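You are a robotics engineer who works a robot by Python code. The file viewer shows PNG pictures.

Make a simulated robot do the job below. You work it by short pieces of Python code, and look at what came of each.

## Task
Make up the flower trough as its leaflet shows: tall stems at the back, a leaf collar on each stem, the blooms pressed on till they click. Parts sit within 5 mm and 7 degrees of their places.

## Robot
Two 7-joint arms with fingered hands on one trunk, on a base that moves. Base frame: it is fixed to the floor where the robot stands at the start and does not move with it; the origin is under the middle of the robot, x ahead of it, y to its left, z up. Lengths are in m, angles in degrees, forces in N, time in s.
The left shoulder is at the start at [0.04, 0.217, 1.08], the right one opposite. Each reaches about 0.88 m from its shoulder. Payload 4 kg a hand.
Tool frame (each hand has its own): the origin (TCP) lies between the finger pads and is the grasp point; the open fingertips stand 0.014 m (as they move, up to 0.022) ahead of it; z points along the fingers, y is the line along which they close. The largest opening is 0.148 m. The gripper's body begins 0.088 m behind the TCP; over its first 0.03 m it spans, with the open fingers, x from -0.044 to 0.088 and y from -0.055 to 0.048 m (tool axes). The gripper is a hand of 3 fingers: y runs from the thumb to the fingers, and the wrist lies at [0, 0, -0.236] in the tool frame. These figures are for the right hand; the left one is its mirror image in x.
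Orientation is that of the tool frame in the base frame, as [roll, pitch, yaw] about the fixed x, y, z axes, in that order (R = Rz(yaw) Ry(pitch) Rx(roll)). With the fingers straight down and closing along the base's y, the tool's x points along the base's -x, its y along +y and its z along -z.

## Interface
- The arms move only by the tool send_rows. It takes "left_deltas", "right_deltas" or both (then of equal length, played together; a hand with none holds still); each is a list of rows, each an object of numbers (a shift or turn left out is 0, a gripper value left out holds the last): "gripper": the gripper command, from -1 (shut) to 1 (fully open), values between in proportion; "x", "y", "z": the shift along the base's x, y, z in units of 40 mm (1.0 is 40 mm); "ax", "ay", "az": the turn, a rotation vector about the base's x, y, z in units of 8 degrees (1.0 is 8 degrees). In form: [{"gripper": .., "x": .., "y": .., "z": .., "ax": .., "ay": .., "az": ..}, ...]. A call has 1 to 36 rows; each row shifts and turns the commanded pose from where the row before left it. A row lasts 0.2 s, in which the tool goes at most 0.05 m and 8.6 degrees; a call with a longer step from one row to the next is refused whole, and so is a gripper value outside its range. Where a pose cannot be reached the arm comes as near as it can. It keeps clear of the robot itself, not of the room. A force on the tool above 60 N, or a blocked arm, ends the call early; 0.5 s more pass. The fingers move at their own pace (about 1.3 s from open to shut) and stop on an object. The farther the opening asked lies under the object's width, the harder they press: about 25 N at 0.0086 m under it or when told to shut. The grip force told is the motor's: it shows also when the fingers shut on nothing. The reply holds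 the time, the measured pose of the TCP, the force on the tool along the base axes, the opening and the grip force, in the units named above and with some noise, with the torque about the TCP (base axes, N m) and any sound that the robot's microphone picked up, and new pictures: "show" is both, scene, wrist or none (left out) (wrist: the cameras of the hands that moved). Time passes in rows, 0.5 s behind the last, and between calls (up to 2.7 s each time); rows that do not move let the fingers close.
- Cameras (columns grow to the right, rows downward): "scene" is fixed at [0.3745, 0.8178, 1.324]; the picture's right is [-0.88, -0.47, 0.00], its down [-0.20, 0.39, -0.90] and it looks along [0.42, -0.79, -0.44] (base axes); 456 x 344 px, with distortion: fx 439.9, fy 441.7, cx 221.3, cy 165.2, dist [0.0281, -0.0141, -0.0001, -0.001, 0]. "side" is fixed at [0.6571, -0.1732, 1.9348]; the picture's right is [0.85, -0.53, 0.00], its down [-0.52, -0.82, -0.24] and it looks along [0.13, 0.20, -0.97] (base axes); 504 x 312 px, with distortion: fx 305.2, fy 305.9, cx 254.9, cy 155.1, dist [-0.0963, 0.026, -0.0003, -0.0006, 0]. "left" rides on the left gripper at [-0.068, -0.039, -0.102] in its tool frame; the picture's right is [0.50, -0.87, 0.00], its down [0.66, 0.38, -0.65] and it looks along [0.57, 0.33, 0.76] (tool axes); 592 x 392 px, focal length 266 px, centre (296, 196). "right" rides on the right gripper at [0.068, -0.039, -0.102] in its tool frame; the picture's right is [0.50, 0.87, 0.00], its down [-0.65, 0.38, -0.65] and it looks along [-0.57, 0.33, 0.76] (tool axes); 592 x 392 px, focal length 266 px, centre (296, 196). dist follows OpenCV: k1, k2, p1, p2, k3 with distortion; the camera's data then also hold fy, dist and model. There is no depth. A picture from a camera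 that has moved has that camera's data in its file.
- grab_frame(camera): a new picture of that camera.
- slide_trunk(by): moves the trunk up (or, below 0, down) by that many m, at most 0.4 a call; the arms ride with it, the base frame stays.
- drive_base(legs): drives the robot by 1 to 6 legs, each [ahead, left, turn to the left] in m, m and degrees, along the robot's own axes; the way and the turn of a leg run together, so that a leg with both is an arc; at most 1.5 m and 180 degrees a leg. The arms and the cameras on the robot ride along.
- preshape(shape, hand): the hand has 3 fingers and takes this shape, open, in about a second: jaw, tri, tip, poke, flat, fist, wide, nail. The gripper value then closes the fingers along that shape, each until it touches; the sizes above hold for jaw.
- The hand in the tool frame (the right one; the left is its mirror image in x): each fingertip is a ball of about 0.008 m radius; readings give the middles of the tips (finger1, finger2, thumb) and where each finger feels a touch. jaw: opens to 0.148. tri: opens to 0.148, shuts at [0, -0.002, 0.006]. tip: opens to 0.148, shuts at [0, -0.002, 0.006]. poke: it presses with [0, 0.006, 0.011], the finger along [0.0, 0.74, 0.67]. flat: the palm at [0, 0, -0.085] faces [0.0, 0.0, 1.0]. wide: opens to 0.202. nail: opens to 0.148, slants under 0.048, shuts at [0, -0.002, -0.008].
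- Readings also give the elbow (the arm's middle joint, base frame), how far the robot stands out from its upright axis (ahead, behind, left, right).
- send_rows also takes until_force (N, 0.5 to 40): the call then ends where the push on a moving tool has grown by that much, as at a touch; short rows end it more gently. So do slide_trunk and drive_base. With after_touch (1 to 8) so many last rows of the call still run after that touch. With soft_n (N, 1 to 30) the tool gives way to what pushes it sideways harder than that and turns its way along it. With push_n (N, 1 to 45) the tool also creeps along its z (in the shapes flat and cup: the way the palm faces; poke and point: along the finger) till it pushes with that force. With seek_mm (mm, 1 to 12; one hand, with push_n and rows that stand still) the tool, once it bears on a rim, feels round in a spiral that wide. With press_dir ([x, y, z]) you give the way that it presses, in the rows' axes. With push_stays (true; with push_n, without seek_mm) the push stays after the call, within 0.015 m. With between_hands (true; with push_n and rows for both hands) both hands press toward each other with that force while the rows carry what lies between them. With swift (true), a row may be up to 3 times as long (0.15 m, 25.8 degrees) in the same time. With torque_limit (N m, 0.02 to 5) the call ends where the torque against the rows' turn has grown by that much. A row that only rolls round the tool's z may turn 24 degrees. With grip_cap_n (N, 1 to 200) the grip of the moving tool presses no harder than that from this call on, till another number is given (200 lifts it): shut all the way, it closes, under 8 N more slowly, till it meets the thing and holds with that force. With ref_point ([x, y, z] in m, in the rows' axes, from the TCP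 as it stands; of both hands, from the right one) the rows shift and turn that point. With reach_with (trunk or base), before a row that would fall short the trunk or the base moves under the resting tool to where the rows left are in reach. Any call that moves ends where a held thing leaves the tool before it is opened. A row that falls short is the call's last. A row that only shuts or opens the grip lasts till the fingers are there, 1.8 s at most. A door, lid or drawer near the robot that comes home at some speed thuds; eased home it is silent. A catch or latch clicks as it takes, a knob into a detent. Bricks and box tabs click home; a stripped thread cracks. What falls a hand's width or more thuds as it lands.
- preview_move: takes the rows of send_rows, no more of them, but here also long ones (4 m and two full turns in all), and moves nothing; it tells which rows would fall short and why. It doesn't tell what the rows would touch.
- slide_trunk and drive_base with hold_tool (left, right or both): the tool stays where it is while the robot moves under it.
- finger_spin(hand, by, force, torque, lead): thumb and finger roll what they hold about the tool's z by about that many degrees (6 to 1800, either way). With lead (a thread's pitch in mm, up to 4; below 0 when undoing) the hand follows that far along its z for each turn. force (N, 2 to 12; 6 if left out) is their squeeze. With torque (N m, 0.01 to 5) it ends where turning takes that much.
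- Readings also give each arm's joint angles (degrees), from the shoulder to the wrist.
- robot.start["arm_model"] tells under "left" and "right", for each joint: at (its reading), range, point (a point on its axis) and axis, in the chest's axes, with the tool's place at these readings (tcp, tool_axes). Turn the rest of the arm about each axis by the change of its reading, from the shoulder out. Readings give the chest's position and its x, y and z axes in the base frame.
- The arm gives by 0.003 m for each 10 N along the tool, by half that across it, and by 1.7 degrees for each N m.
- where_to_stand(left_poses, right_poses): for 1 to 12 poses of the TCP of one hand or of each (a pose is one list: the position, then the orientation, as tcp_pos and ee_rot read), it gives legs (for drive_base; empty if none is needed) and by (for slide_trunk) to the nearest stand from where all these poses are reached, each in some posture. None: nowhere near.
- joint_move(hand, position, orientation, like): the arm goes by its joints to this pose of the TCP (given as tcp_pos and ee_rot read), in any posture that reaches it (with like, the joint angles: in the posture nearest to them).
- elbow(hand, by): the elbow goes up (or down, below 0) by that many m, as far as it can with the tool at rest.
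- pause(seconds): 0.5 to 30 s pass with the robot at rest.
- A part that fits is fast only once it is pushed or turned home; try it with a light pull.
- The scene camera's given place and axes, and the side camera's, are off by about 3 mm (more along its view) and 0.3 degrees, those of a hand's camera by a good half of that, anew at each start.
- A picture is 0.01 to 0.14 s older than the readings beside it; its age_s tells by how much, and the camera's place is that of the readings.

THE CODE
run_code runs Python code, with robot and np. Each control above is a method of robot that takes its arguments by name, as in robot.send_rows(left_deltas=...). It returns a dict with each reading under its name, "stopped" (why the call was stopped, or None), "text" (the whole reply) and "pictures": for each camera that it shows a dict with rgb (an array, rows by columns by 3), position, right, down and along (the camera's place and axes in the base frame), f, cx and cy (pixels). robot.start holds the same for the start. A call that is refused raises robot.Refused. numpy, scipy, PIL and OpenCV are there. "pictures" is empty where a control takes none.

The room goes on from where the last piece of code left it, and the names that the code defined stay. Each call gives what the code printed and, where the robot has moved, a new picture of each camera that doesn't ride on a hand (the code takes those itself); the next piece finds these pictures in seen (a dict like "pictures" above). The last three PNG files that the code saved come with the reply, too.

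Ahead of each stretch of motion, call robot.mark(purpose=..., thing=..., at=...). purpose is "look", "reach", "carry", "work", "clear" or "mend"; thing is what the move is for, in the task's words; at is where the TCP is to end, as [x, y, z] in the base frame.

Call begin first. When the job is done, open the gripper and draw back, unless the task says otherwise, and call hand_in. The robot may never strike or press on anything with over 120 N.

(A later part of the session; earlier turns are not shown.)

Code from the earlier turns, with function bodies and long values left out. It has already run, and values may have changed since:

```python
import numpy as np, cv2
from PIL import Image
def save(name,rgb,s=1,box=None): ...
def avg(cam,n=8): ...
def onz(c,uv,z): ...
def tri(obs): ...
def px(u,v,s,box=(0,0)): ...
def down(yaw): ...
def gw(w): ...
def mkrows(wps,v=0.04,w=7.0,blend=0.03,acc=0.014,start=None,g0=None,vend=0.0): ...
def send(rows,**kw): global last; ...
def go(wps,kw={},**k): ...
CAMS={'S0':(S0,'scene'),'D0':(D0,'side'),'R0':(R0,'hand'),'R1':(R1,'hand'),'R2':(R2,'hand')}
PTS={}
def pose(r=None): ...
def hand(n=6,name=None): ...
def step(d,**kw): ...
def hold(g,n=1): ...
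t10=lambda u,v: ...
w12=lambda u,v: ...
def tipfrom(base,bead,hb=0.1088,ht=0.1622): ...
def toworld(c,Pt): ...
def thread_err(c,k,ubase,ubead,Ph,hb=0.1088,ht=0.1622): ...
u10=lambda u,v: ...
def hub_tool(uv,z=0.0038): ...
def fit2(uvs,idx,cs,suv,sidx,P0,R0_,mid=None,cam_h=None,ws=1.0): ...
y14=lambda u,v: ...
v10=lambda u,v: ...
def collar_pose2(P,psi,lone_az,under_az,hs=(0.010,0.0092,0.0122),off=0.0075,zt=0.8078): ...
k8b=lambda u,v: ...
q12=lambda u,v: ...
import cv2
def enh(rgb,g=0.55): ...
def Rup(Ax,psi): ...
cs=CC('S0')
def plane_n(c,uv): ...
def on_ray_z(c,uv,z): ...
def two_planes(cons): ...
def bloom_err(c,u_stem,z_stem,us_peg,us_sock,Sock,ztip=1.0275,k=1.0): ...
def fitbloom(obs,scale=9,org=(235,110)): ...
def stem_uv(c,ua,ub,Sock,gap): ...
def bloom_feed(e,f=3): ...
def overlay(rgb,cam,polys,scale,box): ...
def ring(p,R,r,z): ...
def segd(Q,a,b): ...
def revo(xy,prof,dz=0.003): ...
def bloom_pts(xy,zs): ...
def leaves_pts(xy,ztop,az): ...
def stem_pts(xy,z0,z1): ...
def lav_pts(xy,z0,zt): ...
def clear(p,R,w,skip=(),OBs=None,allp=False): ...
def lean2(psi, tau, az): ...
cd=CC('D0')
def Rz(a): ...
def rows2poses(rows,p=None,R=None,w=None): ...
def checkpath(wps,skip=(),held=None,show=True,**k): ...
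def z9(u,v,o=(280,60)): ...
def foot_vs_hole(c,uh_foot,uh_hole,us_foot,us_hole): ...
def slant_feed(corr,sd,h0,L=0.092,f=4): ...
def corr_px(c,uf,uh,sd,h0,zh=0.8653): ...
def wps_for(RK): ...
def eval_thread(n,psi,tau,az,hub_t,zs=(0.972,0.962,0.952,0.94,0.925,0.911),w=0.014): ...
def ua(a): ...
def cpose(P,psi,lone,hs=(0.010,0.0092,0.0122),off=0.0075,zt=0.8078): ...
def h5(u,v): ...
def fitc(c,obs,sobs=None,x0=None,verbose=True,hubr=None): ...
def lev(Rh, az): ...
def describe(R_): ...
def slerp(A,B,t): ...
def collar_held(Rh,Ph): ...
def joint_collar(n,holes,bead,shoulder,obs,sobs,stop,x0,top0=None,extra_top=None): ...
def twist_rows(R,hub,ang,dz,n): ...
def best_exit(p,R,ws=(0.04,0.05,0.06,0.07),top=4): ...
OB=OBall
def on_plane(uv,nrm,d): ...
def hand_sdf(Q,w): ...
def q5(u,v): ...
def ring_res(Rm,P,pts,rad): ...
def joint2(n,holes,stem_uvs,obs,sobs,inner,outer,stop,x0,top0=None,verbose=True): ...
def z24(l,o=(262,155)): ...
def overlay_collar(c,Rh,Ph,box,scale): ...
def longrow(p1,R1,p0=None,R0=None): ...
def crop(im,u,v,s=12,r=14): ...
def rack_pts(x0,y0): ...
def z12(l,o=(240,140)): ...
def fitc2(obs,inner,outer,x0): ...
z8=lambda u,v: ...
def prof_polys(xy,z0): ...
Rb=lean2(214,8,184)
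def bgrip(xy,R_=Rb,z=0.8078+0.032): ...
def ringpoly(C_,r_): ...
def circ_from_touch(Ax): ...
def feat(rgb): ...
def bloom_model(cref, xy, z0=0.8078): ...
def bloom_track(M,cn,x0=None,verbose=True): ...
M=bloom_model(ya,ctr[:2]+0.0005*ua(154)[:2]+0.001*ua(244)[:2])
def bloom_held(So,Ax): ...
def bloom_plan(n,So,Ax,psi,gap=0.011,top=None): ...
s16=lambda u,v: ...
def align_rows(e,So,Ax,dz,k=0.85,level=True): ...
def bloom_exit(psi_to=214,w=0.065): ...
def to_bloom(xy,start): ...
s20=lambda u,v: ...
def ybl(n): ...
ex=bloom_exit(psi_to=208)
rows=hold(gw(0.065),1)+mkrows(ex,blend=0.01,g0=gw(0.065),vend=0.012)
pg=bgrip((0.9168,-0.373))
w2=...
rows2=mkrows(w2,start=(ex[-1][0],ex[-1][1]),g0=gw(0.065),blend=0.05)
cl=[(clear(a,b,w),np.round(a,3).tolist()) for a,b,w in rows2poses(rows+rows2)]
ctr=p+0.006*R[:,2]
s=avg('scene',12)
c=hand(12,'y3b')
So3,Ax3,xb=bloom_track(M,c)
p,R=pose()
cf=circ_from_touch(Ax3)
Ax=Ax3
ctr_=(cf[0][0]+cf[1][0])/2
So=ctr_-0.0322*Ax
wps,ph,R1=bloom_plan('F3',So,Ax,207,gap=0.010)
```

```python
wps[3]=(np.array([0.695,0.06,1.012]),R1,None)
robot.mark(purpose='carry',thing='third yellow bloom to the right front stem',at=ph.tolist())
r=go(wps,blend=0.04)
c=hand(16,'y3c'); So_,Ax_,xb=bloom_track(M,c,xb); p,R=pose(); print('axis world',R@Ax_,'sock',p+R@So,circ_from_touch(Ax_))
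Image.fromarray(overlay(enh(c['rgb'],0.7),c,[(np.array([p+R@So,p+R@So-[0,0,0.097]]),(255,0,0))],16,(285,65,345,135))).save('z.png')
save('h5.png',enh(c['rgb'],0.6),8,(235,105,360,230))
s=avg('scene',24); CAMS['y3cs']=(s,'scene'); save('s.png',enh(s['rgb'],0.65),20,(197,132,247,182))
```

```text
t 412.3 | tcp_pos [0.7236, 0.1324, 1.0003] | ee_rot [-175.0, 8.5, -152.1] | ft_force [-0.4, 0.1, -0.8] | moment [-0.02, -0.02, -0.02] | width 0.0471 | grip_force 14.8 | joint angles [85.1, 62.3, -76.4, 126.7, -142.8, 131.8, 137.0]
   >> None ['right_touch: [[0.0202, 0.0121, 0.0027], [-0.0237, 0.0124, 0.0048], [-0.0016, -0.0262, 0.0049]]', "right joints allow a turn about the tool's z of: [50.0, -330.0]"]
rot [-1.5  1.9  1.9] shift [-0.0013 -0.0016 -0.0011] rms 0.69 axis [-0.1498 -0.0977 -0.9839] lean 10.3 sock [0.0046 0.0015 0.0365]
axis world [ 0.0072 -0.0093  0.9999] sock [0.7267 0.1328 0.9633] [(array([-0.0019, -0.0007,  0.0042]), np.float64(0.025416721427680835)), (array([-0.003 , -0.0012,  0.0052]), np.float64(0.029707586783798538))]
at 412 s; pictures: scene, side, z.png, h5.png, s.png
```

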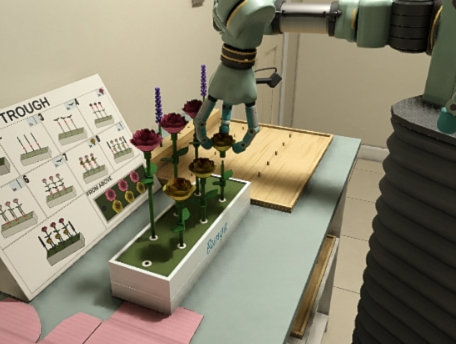

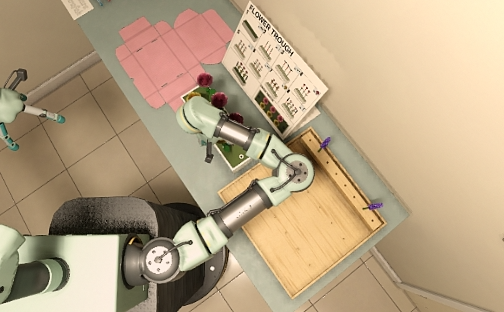

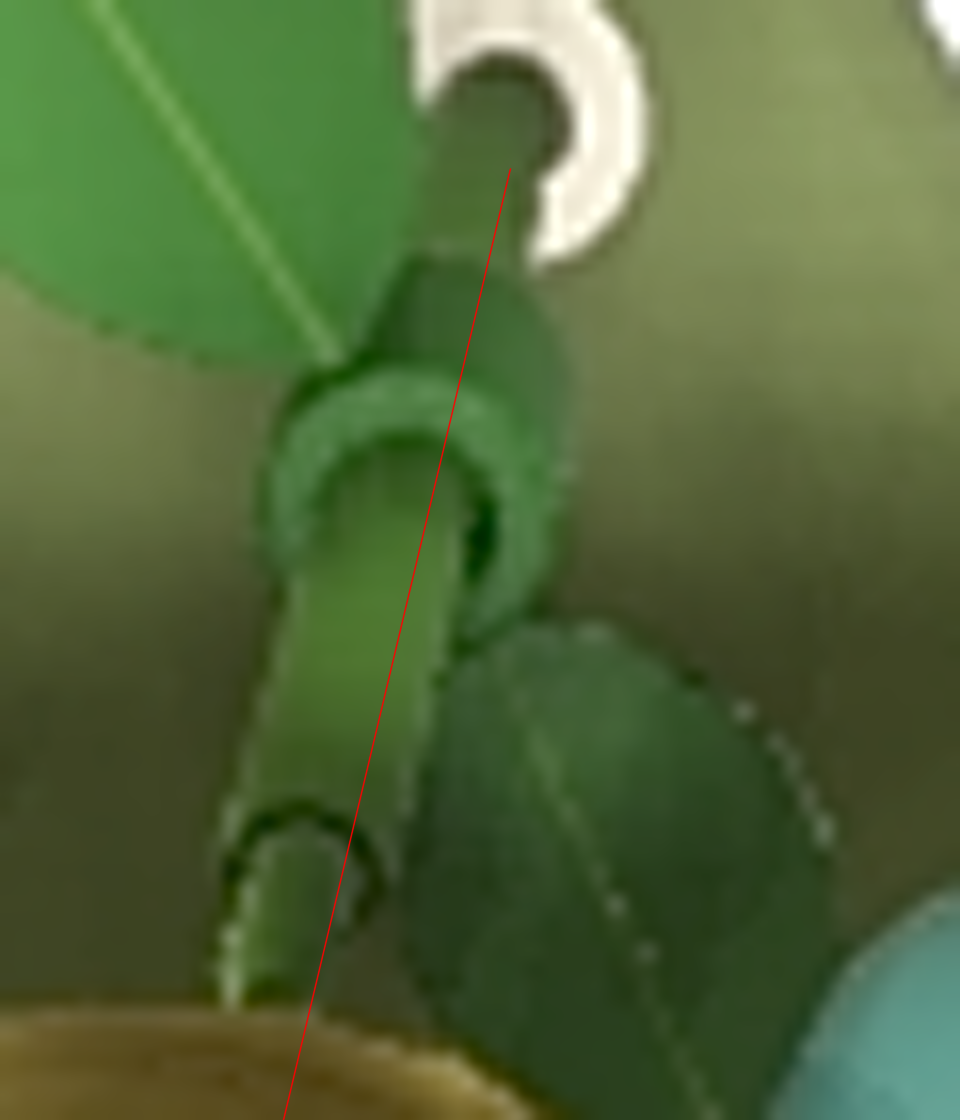

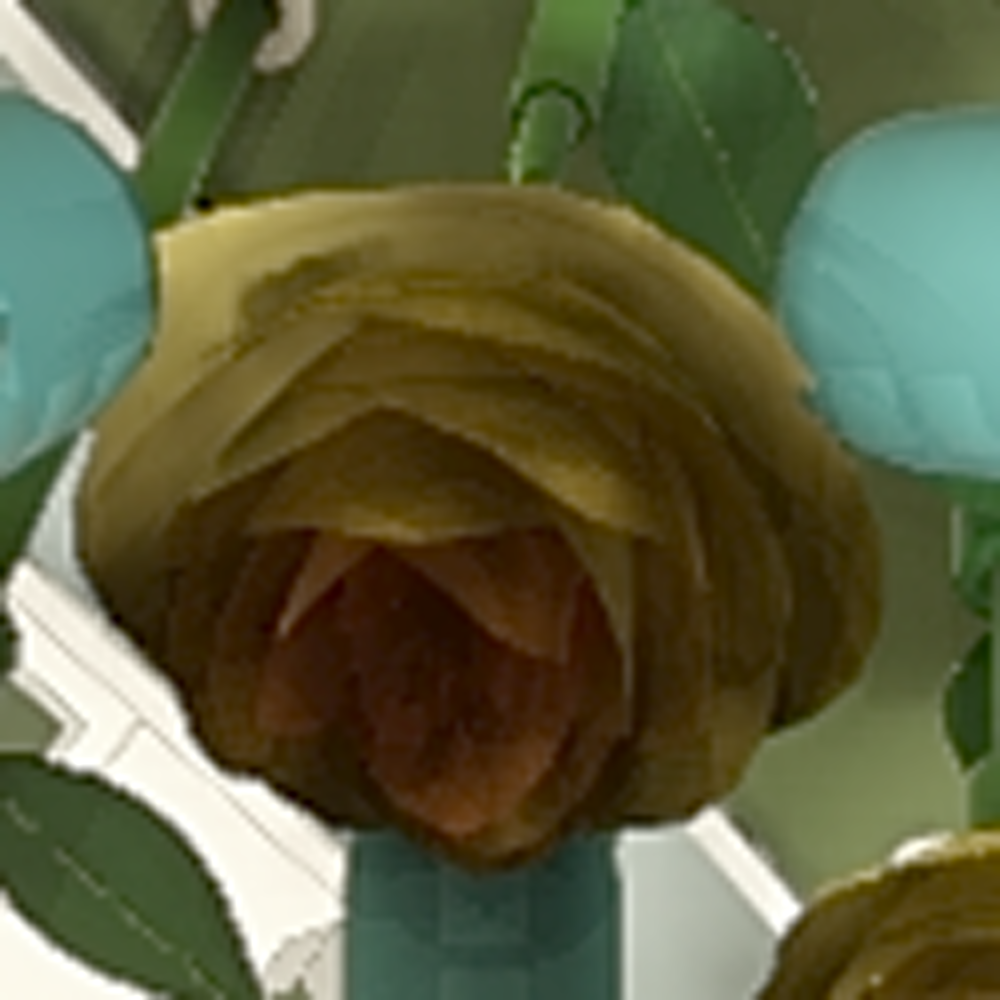

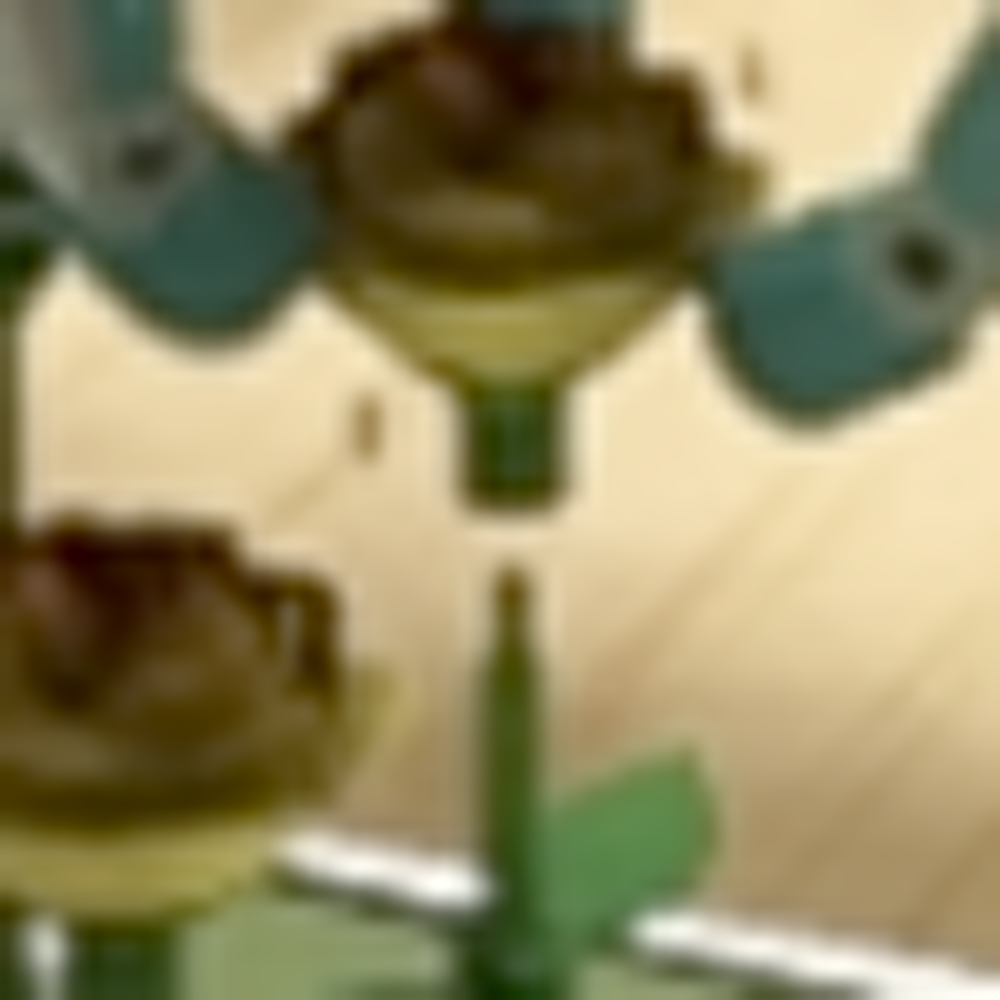

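```python
So=So+0.0005*np.array([0.5,0.866,0]); Ax=(Ax+Ax_)/2; Ax/=np.linalg.norm(Ax)
s20=lambda u,v:px(u,v,20,(197,132))
e=bloom_err(c,px(273,995,16,(285,65)),None,s20(513,568),s20(514,490),So); print(e)
r=send(align_rows(e,So,Ax,-0.006),until_force=2)
c=hand(16,'y3d'); p,R=pose()
Image.fromarray(overlay(enh(c['rgb'],0.7),c,[(np.array([p+R@So,p+R@So-[0,0,0.092]]),(255,0,0))],16,(285,65,345,135))).save('z.png')
s=avg('scene',24); CAMS['y3ds']=(s,'scene'); save('s.png',enh(s['rgb'],0.6),28,(205,144,239,180))
```

```text
peg [0.7268 0.1308] 0.9536026826586763 socket [0.7259 0.1326] 0.9628867394817289 model [0.7263 0.133  0.9633] angle 71.55633602654439
[ 0.001  -0.0018 -0.0093]
t 413.5 | tcp_pos [0.7246, 0.1308, 0.9951] | ee_rot [-175.1, 8.5, -152.1] | ft_force [0.4, 0.1, -0.8] | moment [0.02, -0.02, 0.01] | width 0.0474 | grip_force 15.2 | joint angles [84.2, 62.6, -76.4, 127.0, -143.1, 131.1, 137.4]
   >> None ['right_touch: [[0.0192, 0.0116, 0.0029], [-0.0248, 0.0113, 0.0046], [-0.0007, -0.0258, 0.0044]]', "right joints allow a turn about the tool's z of: [50.0, -330.0]"]
at 414 s; pictures: scene, side, z.png, s.png
```

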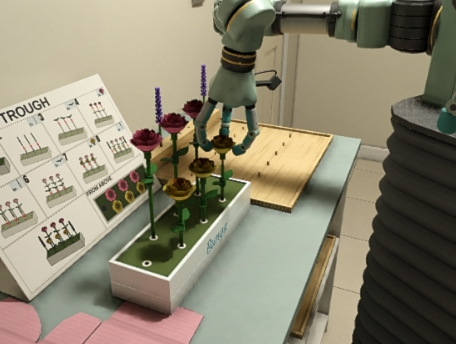

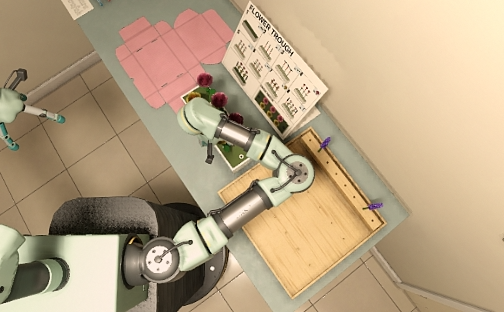

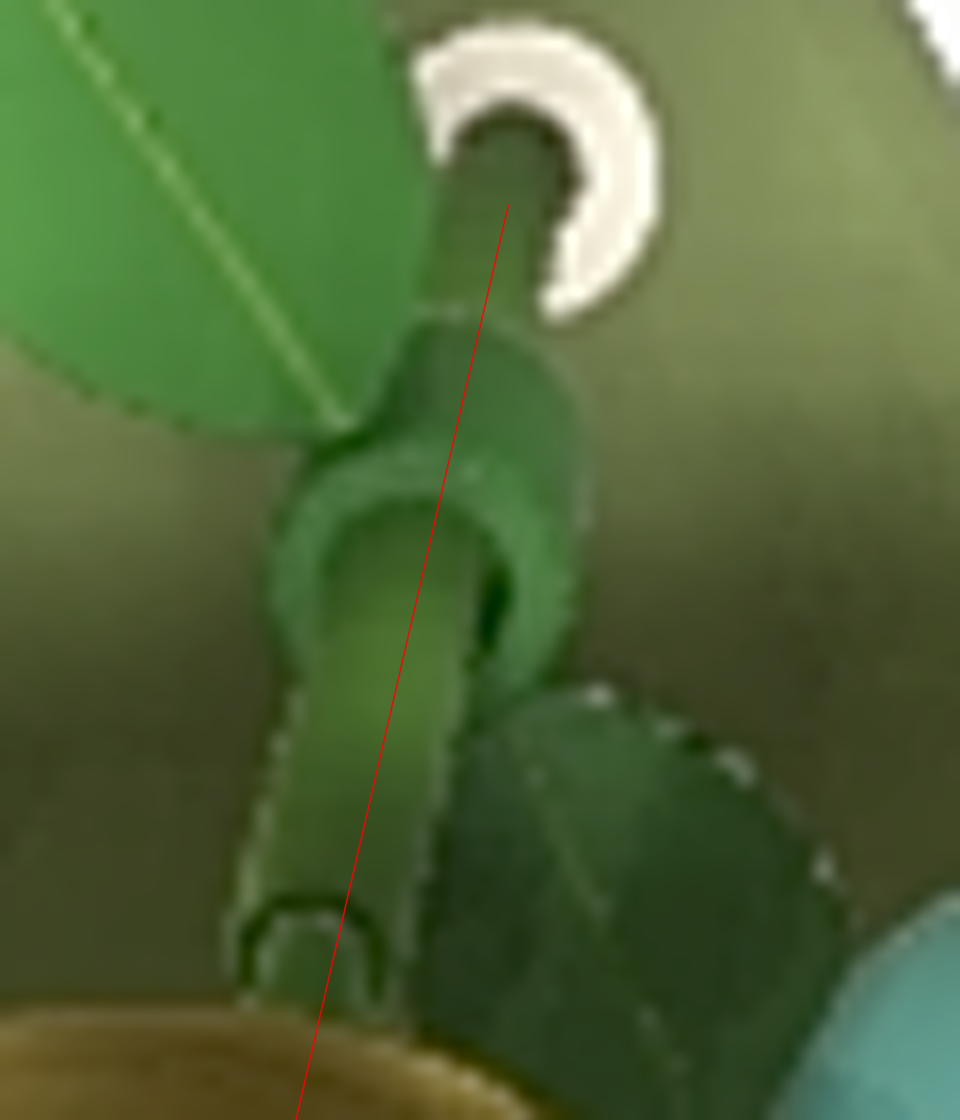

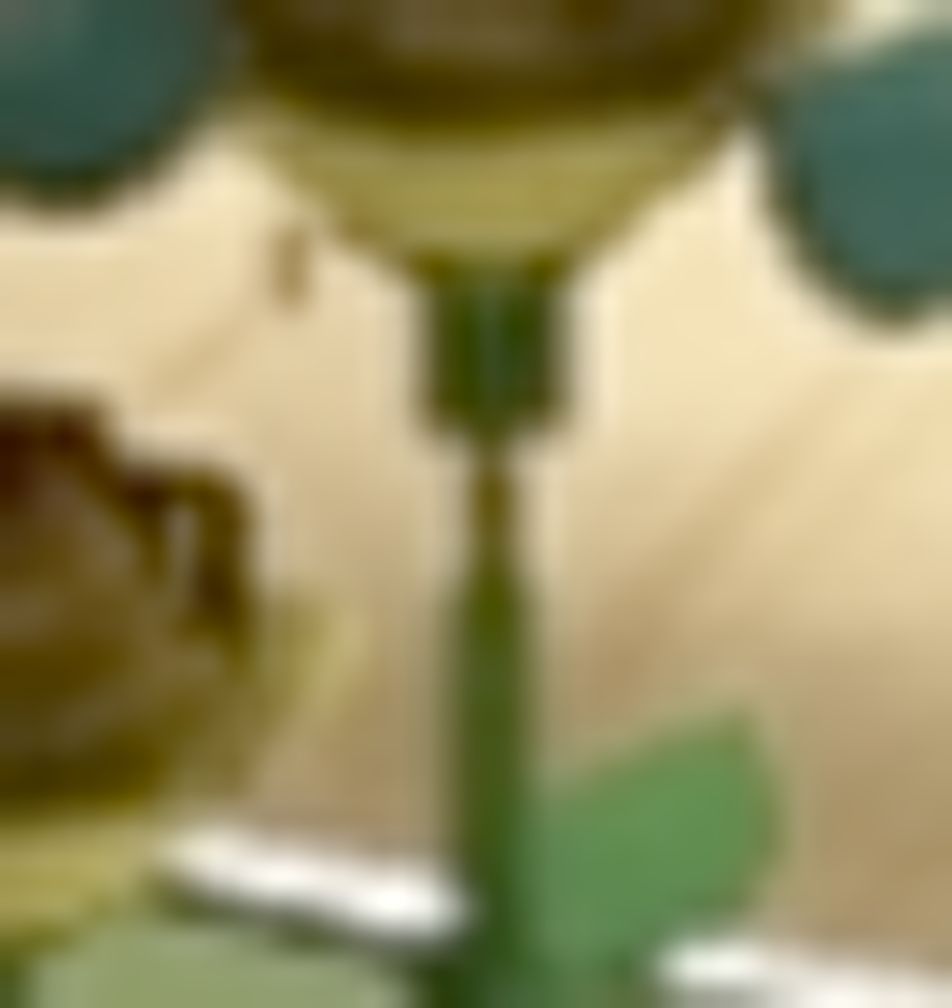

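```python
p,R=pose()
robot.mark(purpose='work',thing='third yellow bloom (press till it clicks)',at=(p+[0,0,-0.013]).tolist())
r=send([step([0.0003,-0.0005,-0.001])]+[step([0,0,-0.002])]*8,until_force=3.5)
s_before=avg('scene',12); save('s.png',enh(s_before['rgb'],0.6),20,(197,138,247,188))
p,R=pose(); print('socket',(p+R@So))
```

```text
t 415.9 | tcp_pos [0.7255, 0.1305, 0.9822] | ee_rot [-175.1, 8.6, -152.1] | ft_force [-0.4, 0.0, -0.4] | moment [0.05, -0.02, 0.01] | width 0.048 | grip_force 15.4 | joint angles [82.0, 62.9, -76.4, 127.2, -144.0, 129.3, 138.3]
   >> stopped in row 9 (right hand): the force on the tool changed by as much as was asked; the commanded pose now lies on the row's line, as far along as the tool got ['right_touch: [[0.0198, 0.0131, 0.0031], [-0.0236, 0.0125, 0.0053], [-0.0008, -0.027, 0.0047]]', "right joints allow a turn about the tool's z of: [50.0, -330.0]", 'heard: snap', "stopped in row 9 (right hand): the force on the tool changed by as much as was asked; the commanded pose now lies on the row's line, as far along as the tool got"]
socket [0.7282 0.1312 0.9452]
at 416 s; pictures: scene, side, s.png
```

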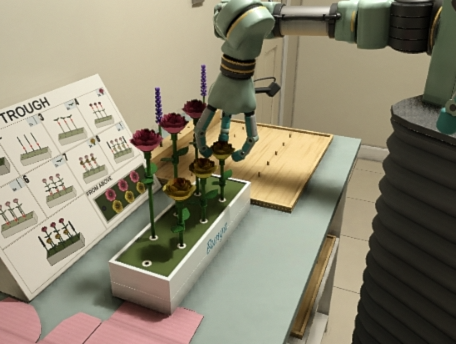

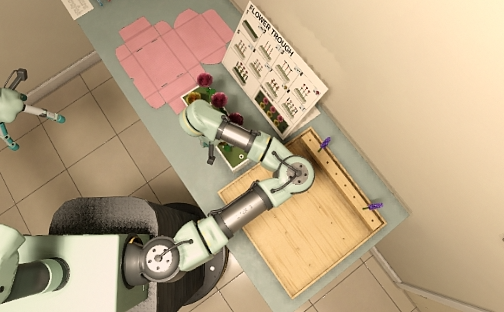

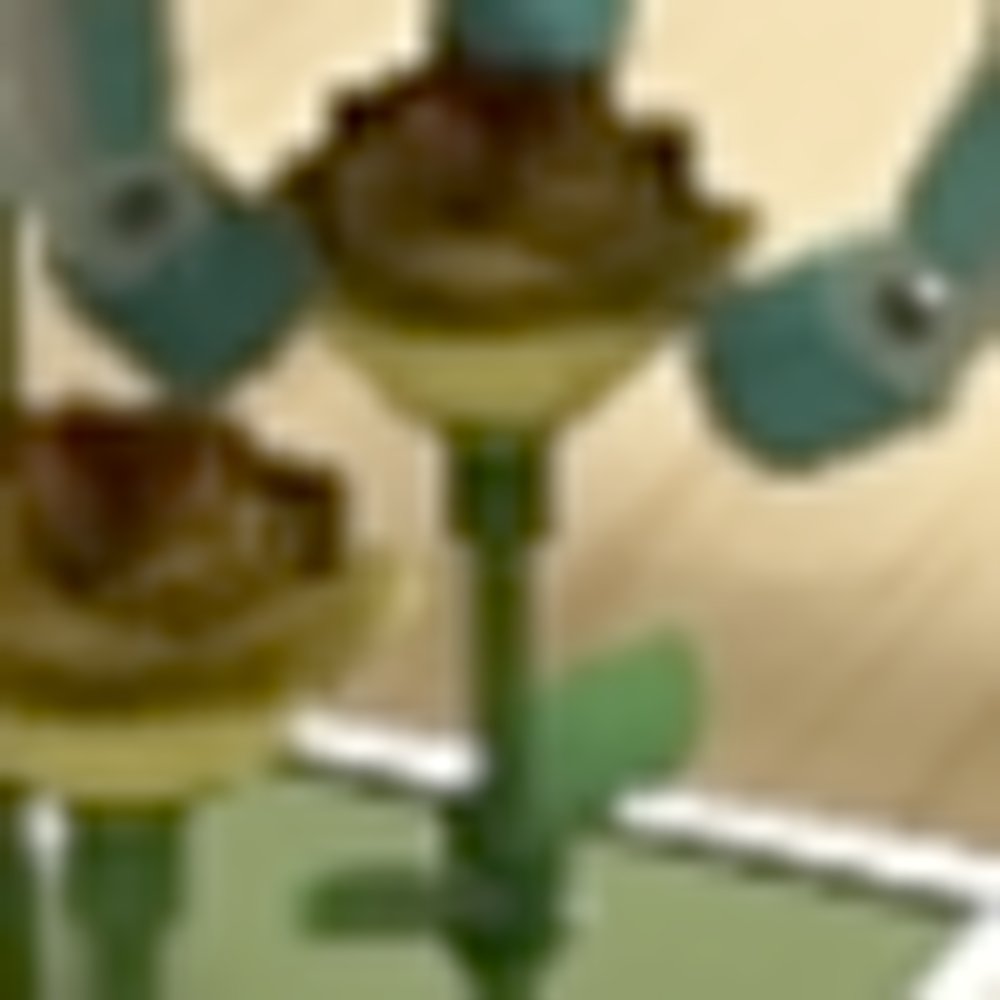

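```python
c=hand(8,'y3e'); save('h.png',enh(c['rgb'],0.7),4,(200,0,440,200))
s7=lambda u,v:px(u,v,7,(125,125))
for nm,tip in (('F3',s7(748,313)),('F2',s7(652,449)),('F1',s7(424,580))):
    T=onz(cs,tip,0.9166); d=T[:2]-np.array(PTS[nm][:2]); print(nm,np.degrees(np.arctan2(d[1],d[0]))%180,np.linalg.norm(d))
```

```text
F3 87.64242636827333 0.03910354931568803
F2 75.6894909187645 0.03980507385366773
F1 110.42769492197556 0.040160188909271394
at 416 s; pictures: h.png
```

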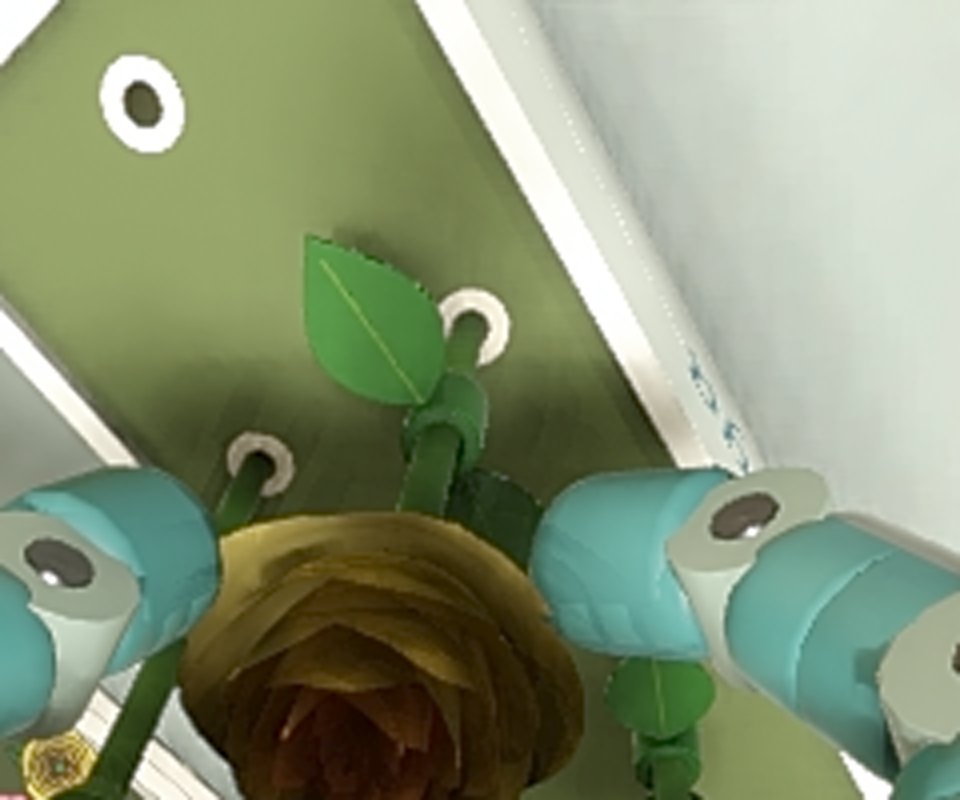

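```python
p,R=pose()
rows=twist_rows(R,R@So,24,-0.004,5)
pe,Re,_=rows2poses(rows)[-1]
print([clear(a,b,0.048,skip=('stemF3',)) for a,b,_ in rows2poses(rows)],[clear(pe-[0,0,0.004],Re,w,skip=('stemF3',),allp=True)[:2] for w in (0.058,0.064)])
robot.mark(purpose='work',thing='third yellow bloom (light pull, turn the leaves)',at=pe.tolist())
r=send(rows,until_force=5)
s=avg('scene',12); bx=(197,138,247,208)
Image.fromarray(np.hstack([cv2.resize(enh(k['rgb'],0.65)[bx[1]:bx[3],bx[0]:bx[2]],None,fx=12,fy=12,interpolation=cv2.INTER_CUBIC) for k in (s_before,s)])).save('s.png')
```

```text
[(10.6, 'leafB2', 'f2'), (12.9, 'leafB2', 'f2'), (13.9, 'yF2', 'f2'), (12.8, 'yF2', 'f2'), (10.2, 'pinkB3', 'th')] [[(6.5, 'yF2', 'f2'), (9.7, 'leafB3', 'th')], [(4.9, 'yF2', 'f2'), (8.8, 'leafB3', 'th')]]
t 418.1 | tcp_pos [0.7254, 0.128, 0.9844] | ee_rot [-174.9, 8.8, -128.5] | ft_force [-0.2, 0.6, 1.2] | moment [0.1, 0.07, 0.03] | width 0.0475 | grip_force 14.5 | joint angles [83.1, 66.0, -77.4, 129.7, -140.5, 122.3, 118.7]
   >> None ['right_touch: [[0.0202, 0.0134, 0.0044], [-0.024, 0.0119, 0.0052], [-0.0012, -0.0266, 0.0041]]', "right joints allow a turn about the tool's z of: [70.0, -310.0]"]
at 418 s; pictures: scene, side, s.png
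```

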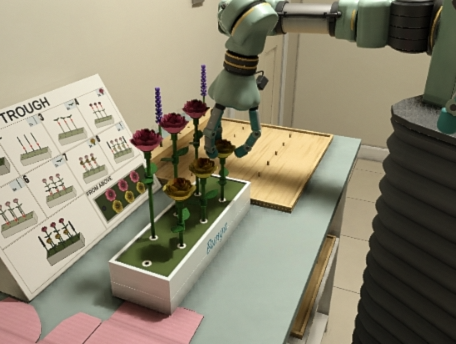

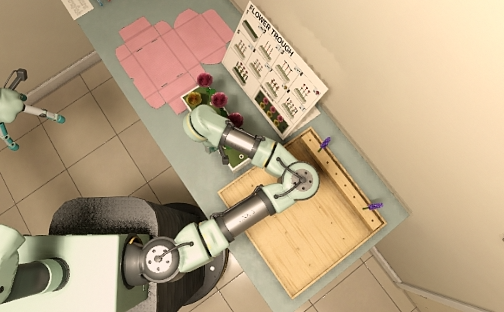

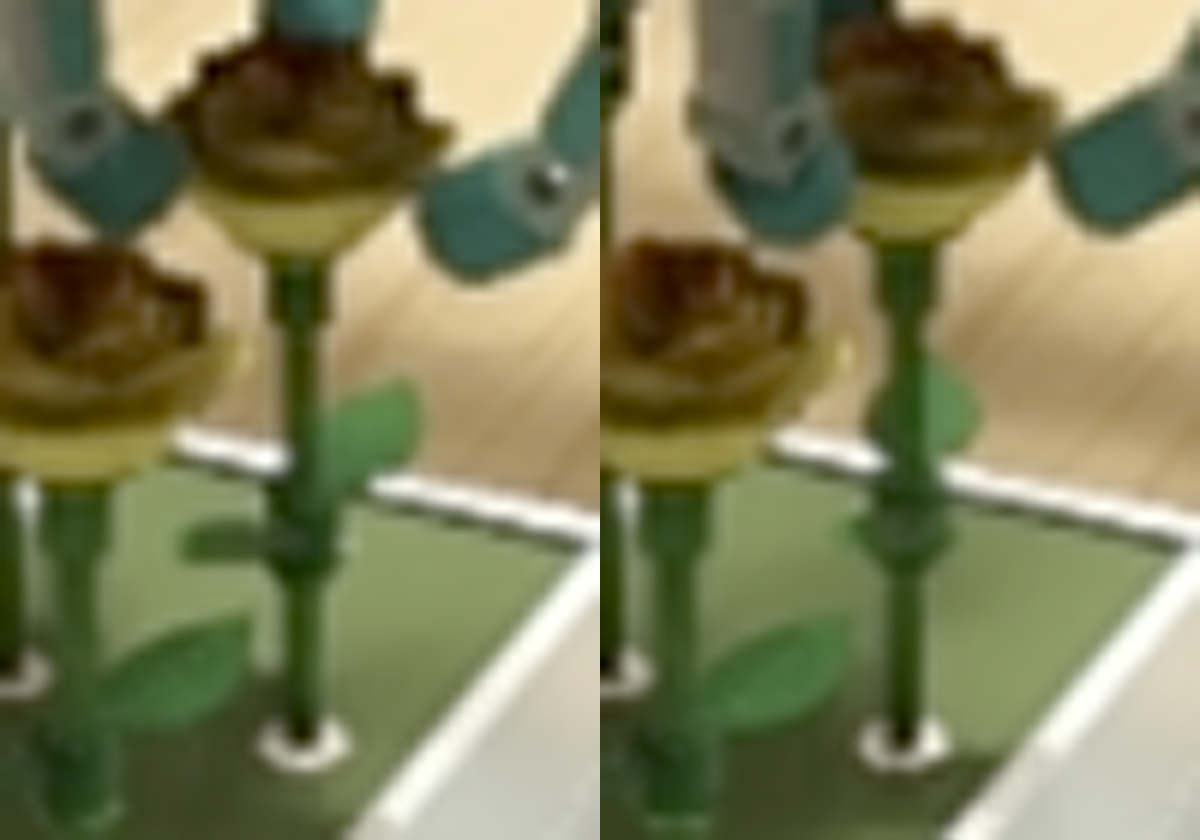

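```python
p,R=pose()
robot.mark(purpose='work',thing='third yellow bloom (press the stem home)',at=(p+[0,0,-0.003]).tolist())
r=send([step([0,0.0006,-0.001])]+[step([0,0,-0.0015])]*4,until_force=3.5)
OB['yF3']=ybl('F3'); OB['leafF3']=leaves_pts(PTS['F3'][:2],0.9117,112)
s=CAMS['s_y2'][0]; save('s.png',enh(s['rgb'],0.75),10,(135,55,230,155))
d_=avg('side',16); save('d1.png',enh(d_['rgb'],0.8),10,(305,125,400,225))
```

```text
t 419.9 | tcp_pos [0.727, 0.1286, 0.9805] | ee_rot [-174.7, 8.7, -128.4] | ft_force [-0.2, 1.1, 1.3] | moment [0.06, -0.01, 0.0] | width 0.0479 | grip_force 15.3 | joint angles [82.8, 65.8, -77.6, 129.5, -141.0, 122.1, 118.8]
   >> stopped in row 5 (right hand): the force on the tool changed by as much as was asked; the commanded pose now lies on the row's line, as far along as the tool got ['right_touch: [[0.0184, 0.0123, 0.0028], [-0.024, 0.0113, 0.0046], [-0.0011, -0.0267, 0.0054]]', "right joints allow a turn about the tool's z of: [70.0, -310.0]", "stopped in row 5 (right hand): the force on the tool changed by as much as was asked; the commanded pose now lies on the row's line, as far along as the tool got"]
at 420 s; pictures: scene, side, s.png, d1.png
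```

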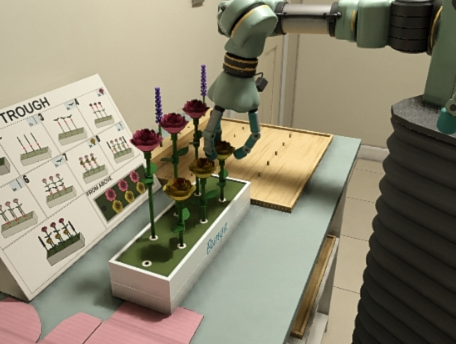

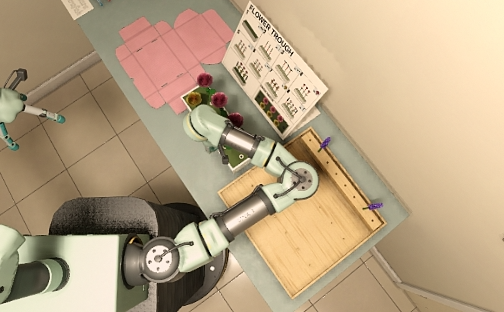

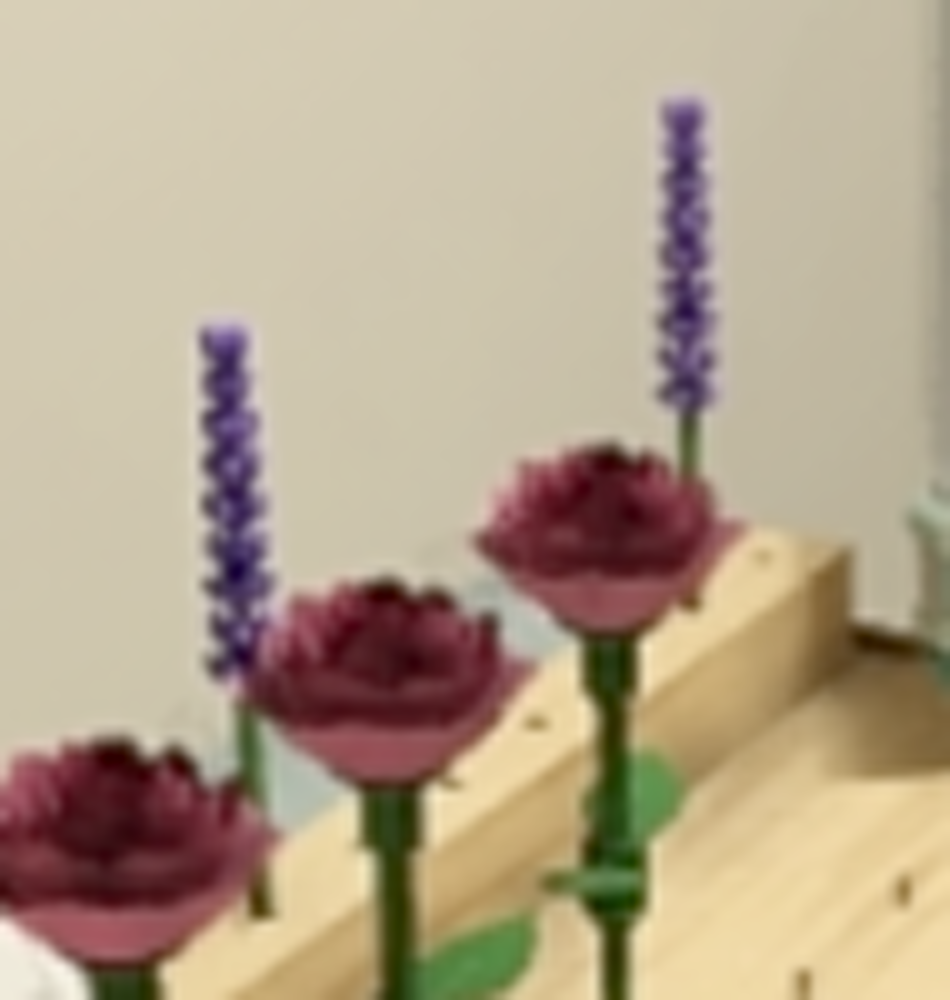

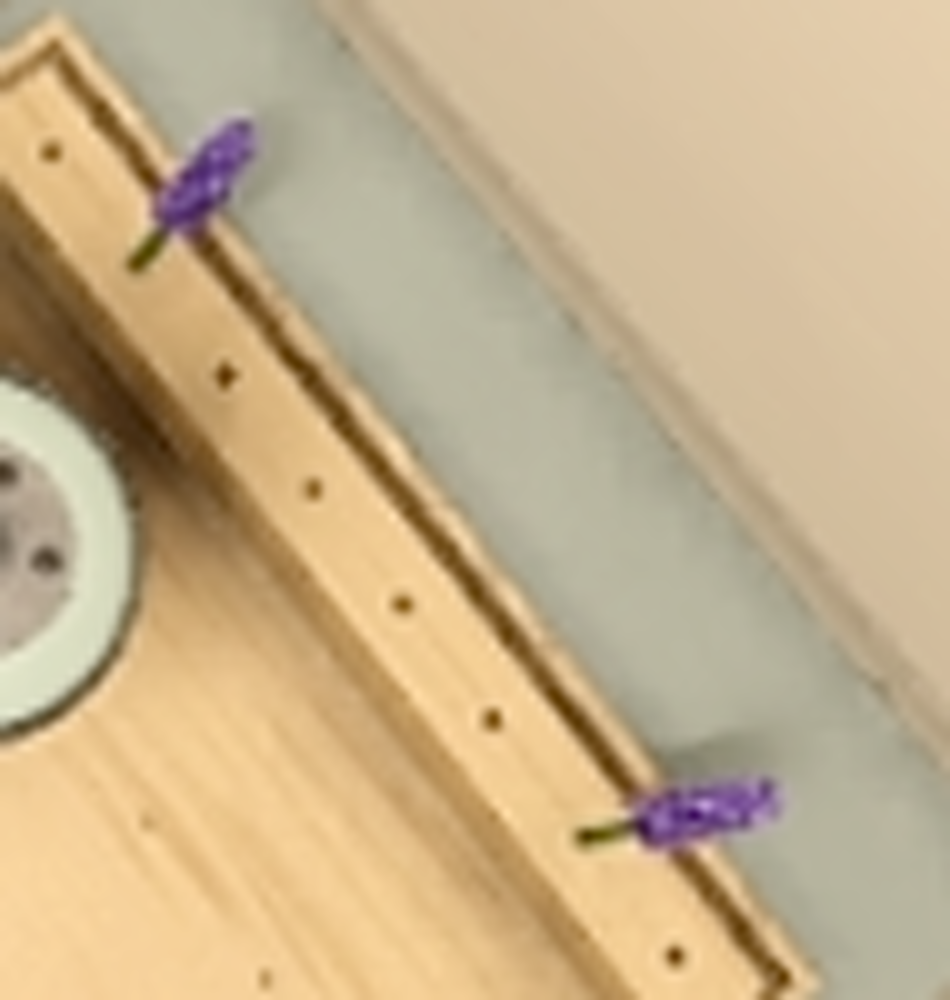

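```python
s10=lambda u,v:px(u,v,10,(135,55)); d10=lambda u,v:px(u,v,10,(305,125))
V1t,r1=tri([(cs,s10(224,332)),(cd,d10(240,135))]); V2t,r2=tri([(cs,s10(683,106)),(cd,d10(763,797))])
V1b,r3=tri([(cs,s10(262,913)),(cd,d10(136,264))]); V2b,r4=tri([(cs,s10(691,606)),(cd,d10(583,836))])
print('V1 top',V1t,r1,'base',V1b,r3); print('V2 top',V2t,r2,'base',V2b,r4)
for n in ('L','R'):
    print(n,[(psi,)+clear(np.r_[PTS[n][:2],1.008],down(psi),0.034) for psi in ((140,150,160,170,230,240,250,260) if n=='L' else (160,170,180,190,200,280,295))])
```

```text
V1 top [ 1.0131 -0.0632  1.0075] [-0.1414 -0.0486 -0.0879  0.172 ] base [ 1.012  -0.0638  0.8493] [-0.0667 -0.0207 -0.0474  0.0851]
V2 top [ 1.0289 -0.3226  1.0089] [-0.1191 -0.0332 -0.0657  0.1091] base [ 1.0278 -0.3227  0.852 ] [-0.0697 -0.0179 -0.0437  0.0689]
L [(140, 15.9, 'leafB1', 'f2'), (150, 19.7, 'yF1', 'th'), (160, 14.5, 'pinkB1', 'th'), (170, 5.4, 'pinkB1', 'th'), (230, -6.4, 'pinkB1', 'th'), (240, 2.0, 'pinkB1', 'th'), (250, 11.1, 'pinkB1', 'th'), (260, 15.9, 'leafB1', 'th')]
R [(160, 18.5, 'leafB3', 'f2'), (170, 14.1, 'leafB3', 'f2'), (180, 8.3, 'pinkB3', 'f2'), (190, -0.8, 'pinkB3', 'f2'), (200, -9.3, 'pinkB3', 'f2'), (280, 18.5, 'leafB3', 'th'), (295, 12.3, 'leafB3', 'th')]
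at 420 s; pictures: none, as the robot has not moved
```

```python
OB['V1']=lav_pts((1.0128,-0.0633),0.809,1.0085); OB['V2']=lav_pts((1.0286,-0.3226),0.809,1.0085)
p,R=pose()
ex=bloom_exit(psi_to=217,w=0.063); ex[-1]=(p+[-0.014,-0.03,0.048],)+ex[-1][1:]
rows=hold(gw(0.063),1)+mkrows(ex,blend=0.01,g0=gw(0.063),vend=0.012)
pg=np.array([1.0129,-0.0633,0.9885])
w2=[(np.array([0.735,0.01,1.035]),lean2(205,6,185),gw(0.05)),(np.array([0.87,-0.045,1.05]),down(180),gw(0.04)),(pg+[-0.01,0,0.055],down(162),gw(0.04)),(pg+[0,0,0.025],down(160),None,0.02),(pg,None,None,0.01)]
rows2=mkrows(w2,start=(ex[-1][0],ex[-1][1]),g0=gw(0.063),blend=0.04)
for a,b,w in rows2poses(rows+rows2): print(np.round(a,3),clear(a,b,w))
print(robot.preview_move(right_deltas=rows+rows2)['text'][:250])
for psi in (150,156,162):
    A_=np.array([0.675,0.2,1.07]); B_=np.r_[PTS['L'][:2],1.05]
    print(psi,robot.preview_move(right_deltas=[longrow(A_,down(180)),longrow(B_,down(psi),A_,down(180)),step([0,0,-0.042])])['text'].split('\n')[0][:200])
```

```text
[0.727 0.129 0.98 ] (3.4, 'yF3', 'f2')
[0.727 0.129 0.983] (3.5, 'yF3', 'f2')
[0.727 0.129 0.986] (3.3, 'yF3', 'f2')
[0.726 0.129 0.989] (3.8, 'yF3', 'f2')
[0.726 0.129 0.992] (4.9, 'yF3', 'f1')
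[0.726 0.129 0.996] (5.4, 'yF3', 'f1')
[0.722 0.128 1.006] (11.9, 'yF3', 'f1')
[0.717 0.114 1.019] (17.6, 'yF3', 'f2')
[0.713 0.099 1.028] (16.2, 'pinkB3', 'f2')
[0.715 0.09  1.029] (11.3, 'pinkB3', 'f2')
[0.72  0.069 1.031] (7.0, 'pinkB3', 'f2')
[0.729 0.037 1.033] (22.5, 'pinkB3', 'f2')
[0.749 0.009 1.036] (47.9, 'pinkB3', 'f2')
[ 0.781 -0.009  1.04 ] (75.0, 'pinkB3', 'f2')
[ 0.817 -0.023  1.044] (105.1, 'pinkB3', 'f1')
[ 0.853 -0.037  1.048] (114.6, 'pinkB3', 'f1')
[ 0.89  -0.047  1.049] (87.2, 'V1', 'f2')
[ 0.928 -0.053  1.047] (54.2, 'V1', 'f2')
[ 0.966 -0.058  1.045] (25.9, 'V1', 'f2')
[ 0.996 -0.062  1.043] (19.7, 'V1', 'f2')
[ 1.007 -0.063  1.031] (13.4, 'V1', 'f2')
[ 1.012 -0.063  1.015] (10.9, 'V1', 'f2')
[ 1.013 -0.063  1.005] (11.1, 'V1', 'f1')
[ 1.013 -0.063  0.995] (10.2, 'V1', 'th')
[ 1.013 -0.063  0.988] (9.6, 'V1', 'f1')
every row is in reach
right fingertips at the last pose, as now bent (base frame): [[0.994, -0.042, 0.984], [1.044, -0.058, 0.984], [1.001, -0.092, 0.984]]
150 every row is in reach
156 every row is in reach
162 every row is in reach
at 420 s; pictures: scene, side
```

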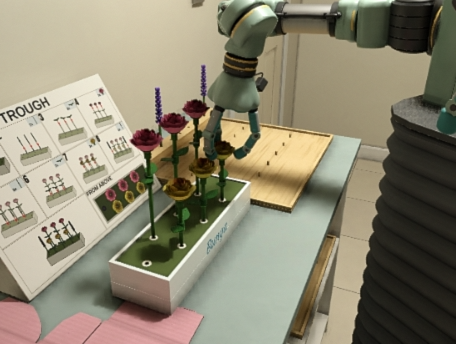

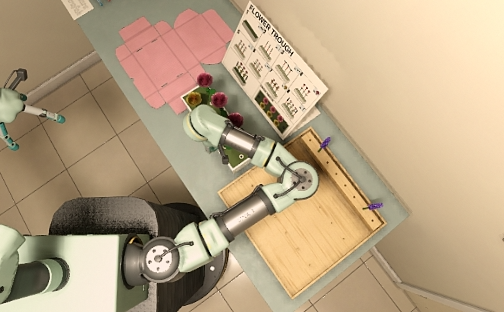

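```python
ex[-1]=(p+[-0.026,-0.028,0.046],)+ex[-1][1:]
rows=hold(gw(0.064),1)+mkrows([(a[0],a[1],gw(0.064))+tuple(a[3:]) for a in ex],blend=0.01,g0=gw(0.064),vend=0.012)
w2[0]=(np.array([0.718,0.015,1.033]),lean2(208,5,185),gw(0.05))
rows2=mkrows(w2,start=(ex[-1][0],ex[-1][1]),g0=gw(0.064),blend=0.04)
cl=[clear(a,b,w) for a,b,w in rows2poses(rows+rows2)]; print(sorted(cl[7:])[:4])
pv=robot.preview_move(right_deltas=rows+rows2)['text']; print(pv[:200])
if 'every row' in pv:
    robot.mark(purpose='clear',thing='third yellow bloom',at=ex[-1][0].tolist())
    r=send(rows)
    robot.mark(purpose='reach',thing='first lavender spike',at=pg.tolist())
    r=go(w2,blend=0.04)
    c=hand(12,'v1a'); p,R=pose(); ctr=p+0.006*R[:,2]
    Image.fromarray(overlay(enh(c['rgb'],0.7),c,[(ringpoly(ctr,0.009),(0,255,255)),(np.array([ctr+[0,0,0.025],ctr-[0,0,0.133]]),(255,0,0))],5,(195,30,395,240))).save('o1.png')
    s=avg('scene',12); CAMS['s_y3']=(s,'scene'); save('s.png',enh(s['rgb'],0.7),5,(110,60,290,290))
```

```text
[(9.6, 'V1', 'f1'), (10.2, 'V1', 'th'), (10.7, 'V1', 'f2'), (11.1, 'V1', 'f1')]
every row is in reach
right fingertips at the last pose, as now bent (base frame): [[0.994, -0.042, 0.984], [1.043, -0.058, 0.985], [1.001, -0.092, 0.984]]
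t 423.4 | tcp_pos [0.6994, 0.0998, 1.0277] | ee_rot [-174.8, 8.7, -142.2] | ft_force [0.1, -0.1, -0.1] | moment [0.02, 0.02, 0.01] | width 0.0645 | grip_force 0.0 | joint angles [88.8, 65.5, -73.9, 135.5, -138.9, 135.1, 130.9]
   >> None ["right joints allow a turn about the tool's z of: [60.0, -320.0]"]
t 427.6 | tcp_pos [1.0147, -0.062, 0.9899] | ee_rot [179.8, 0.0, 160.0] | ft_force [-0.1, 0.3, -0.3] | moment [-0.03, -0.02, 0.0] | width 0.0395 | grip_force 0.1 | joint angles [74.0, 82.1, -65.0, 68.0, -136.3, 120.1, 114.0]
   >> None ["right joints allow a turn about the tool's z of: [60.0, -290.0]"]
at 428 s; pictures: scene, side, o1.png, s.png
```

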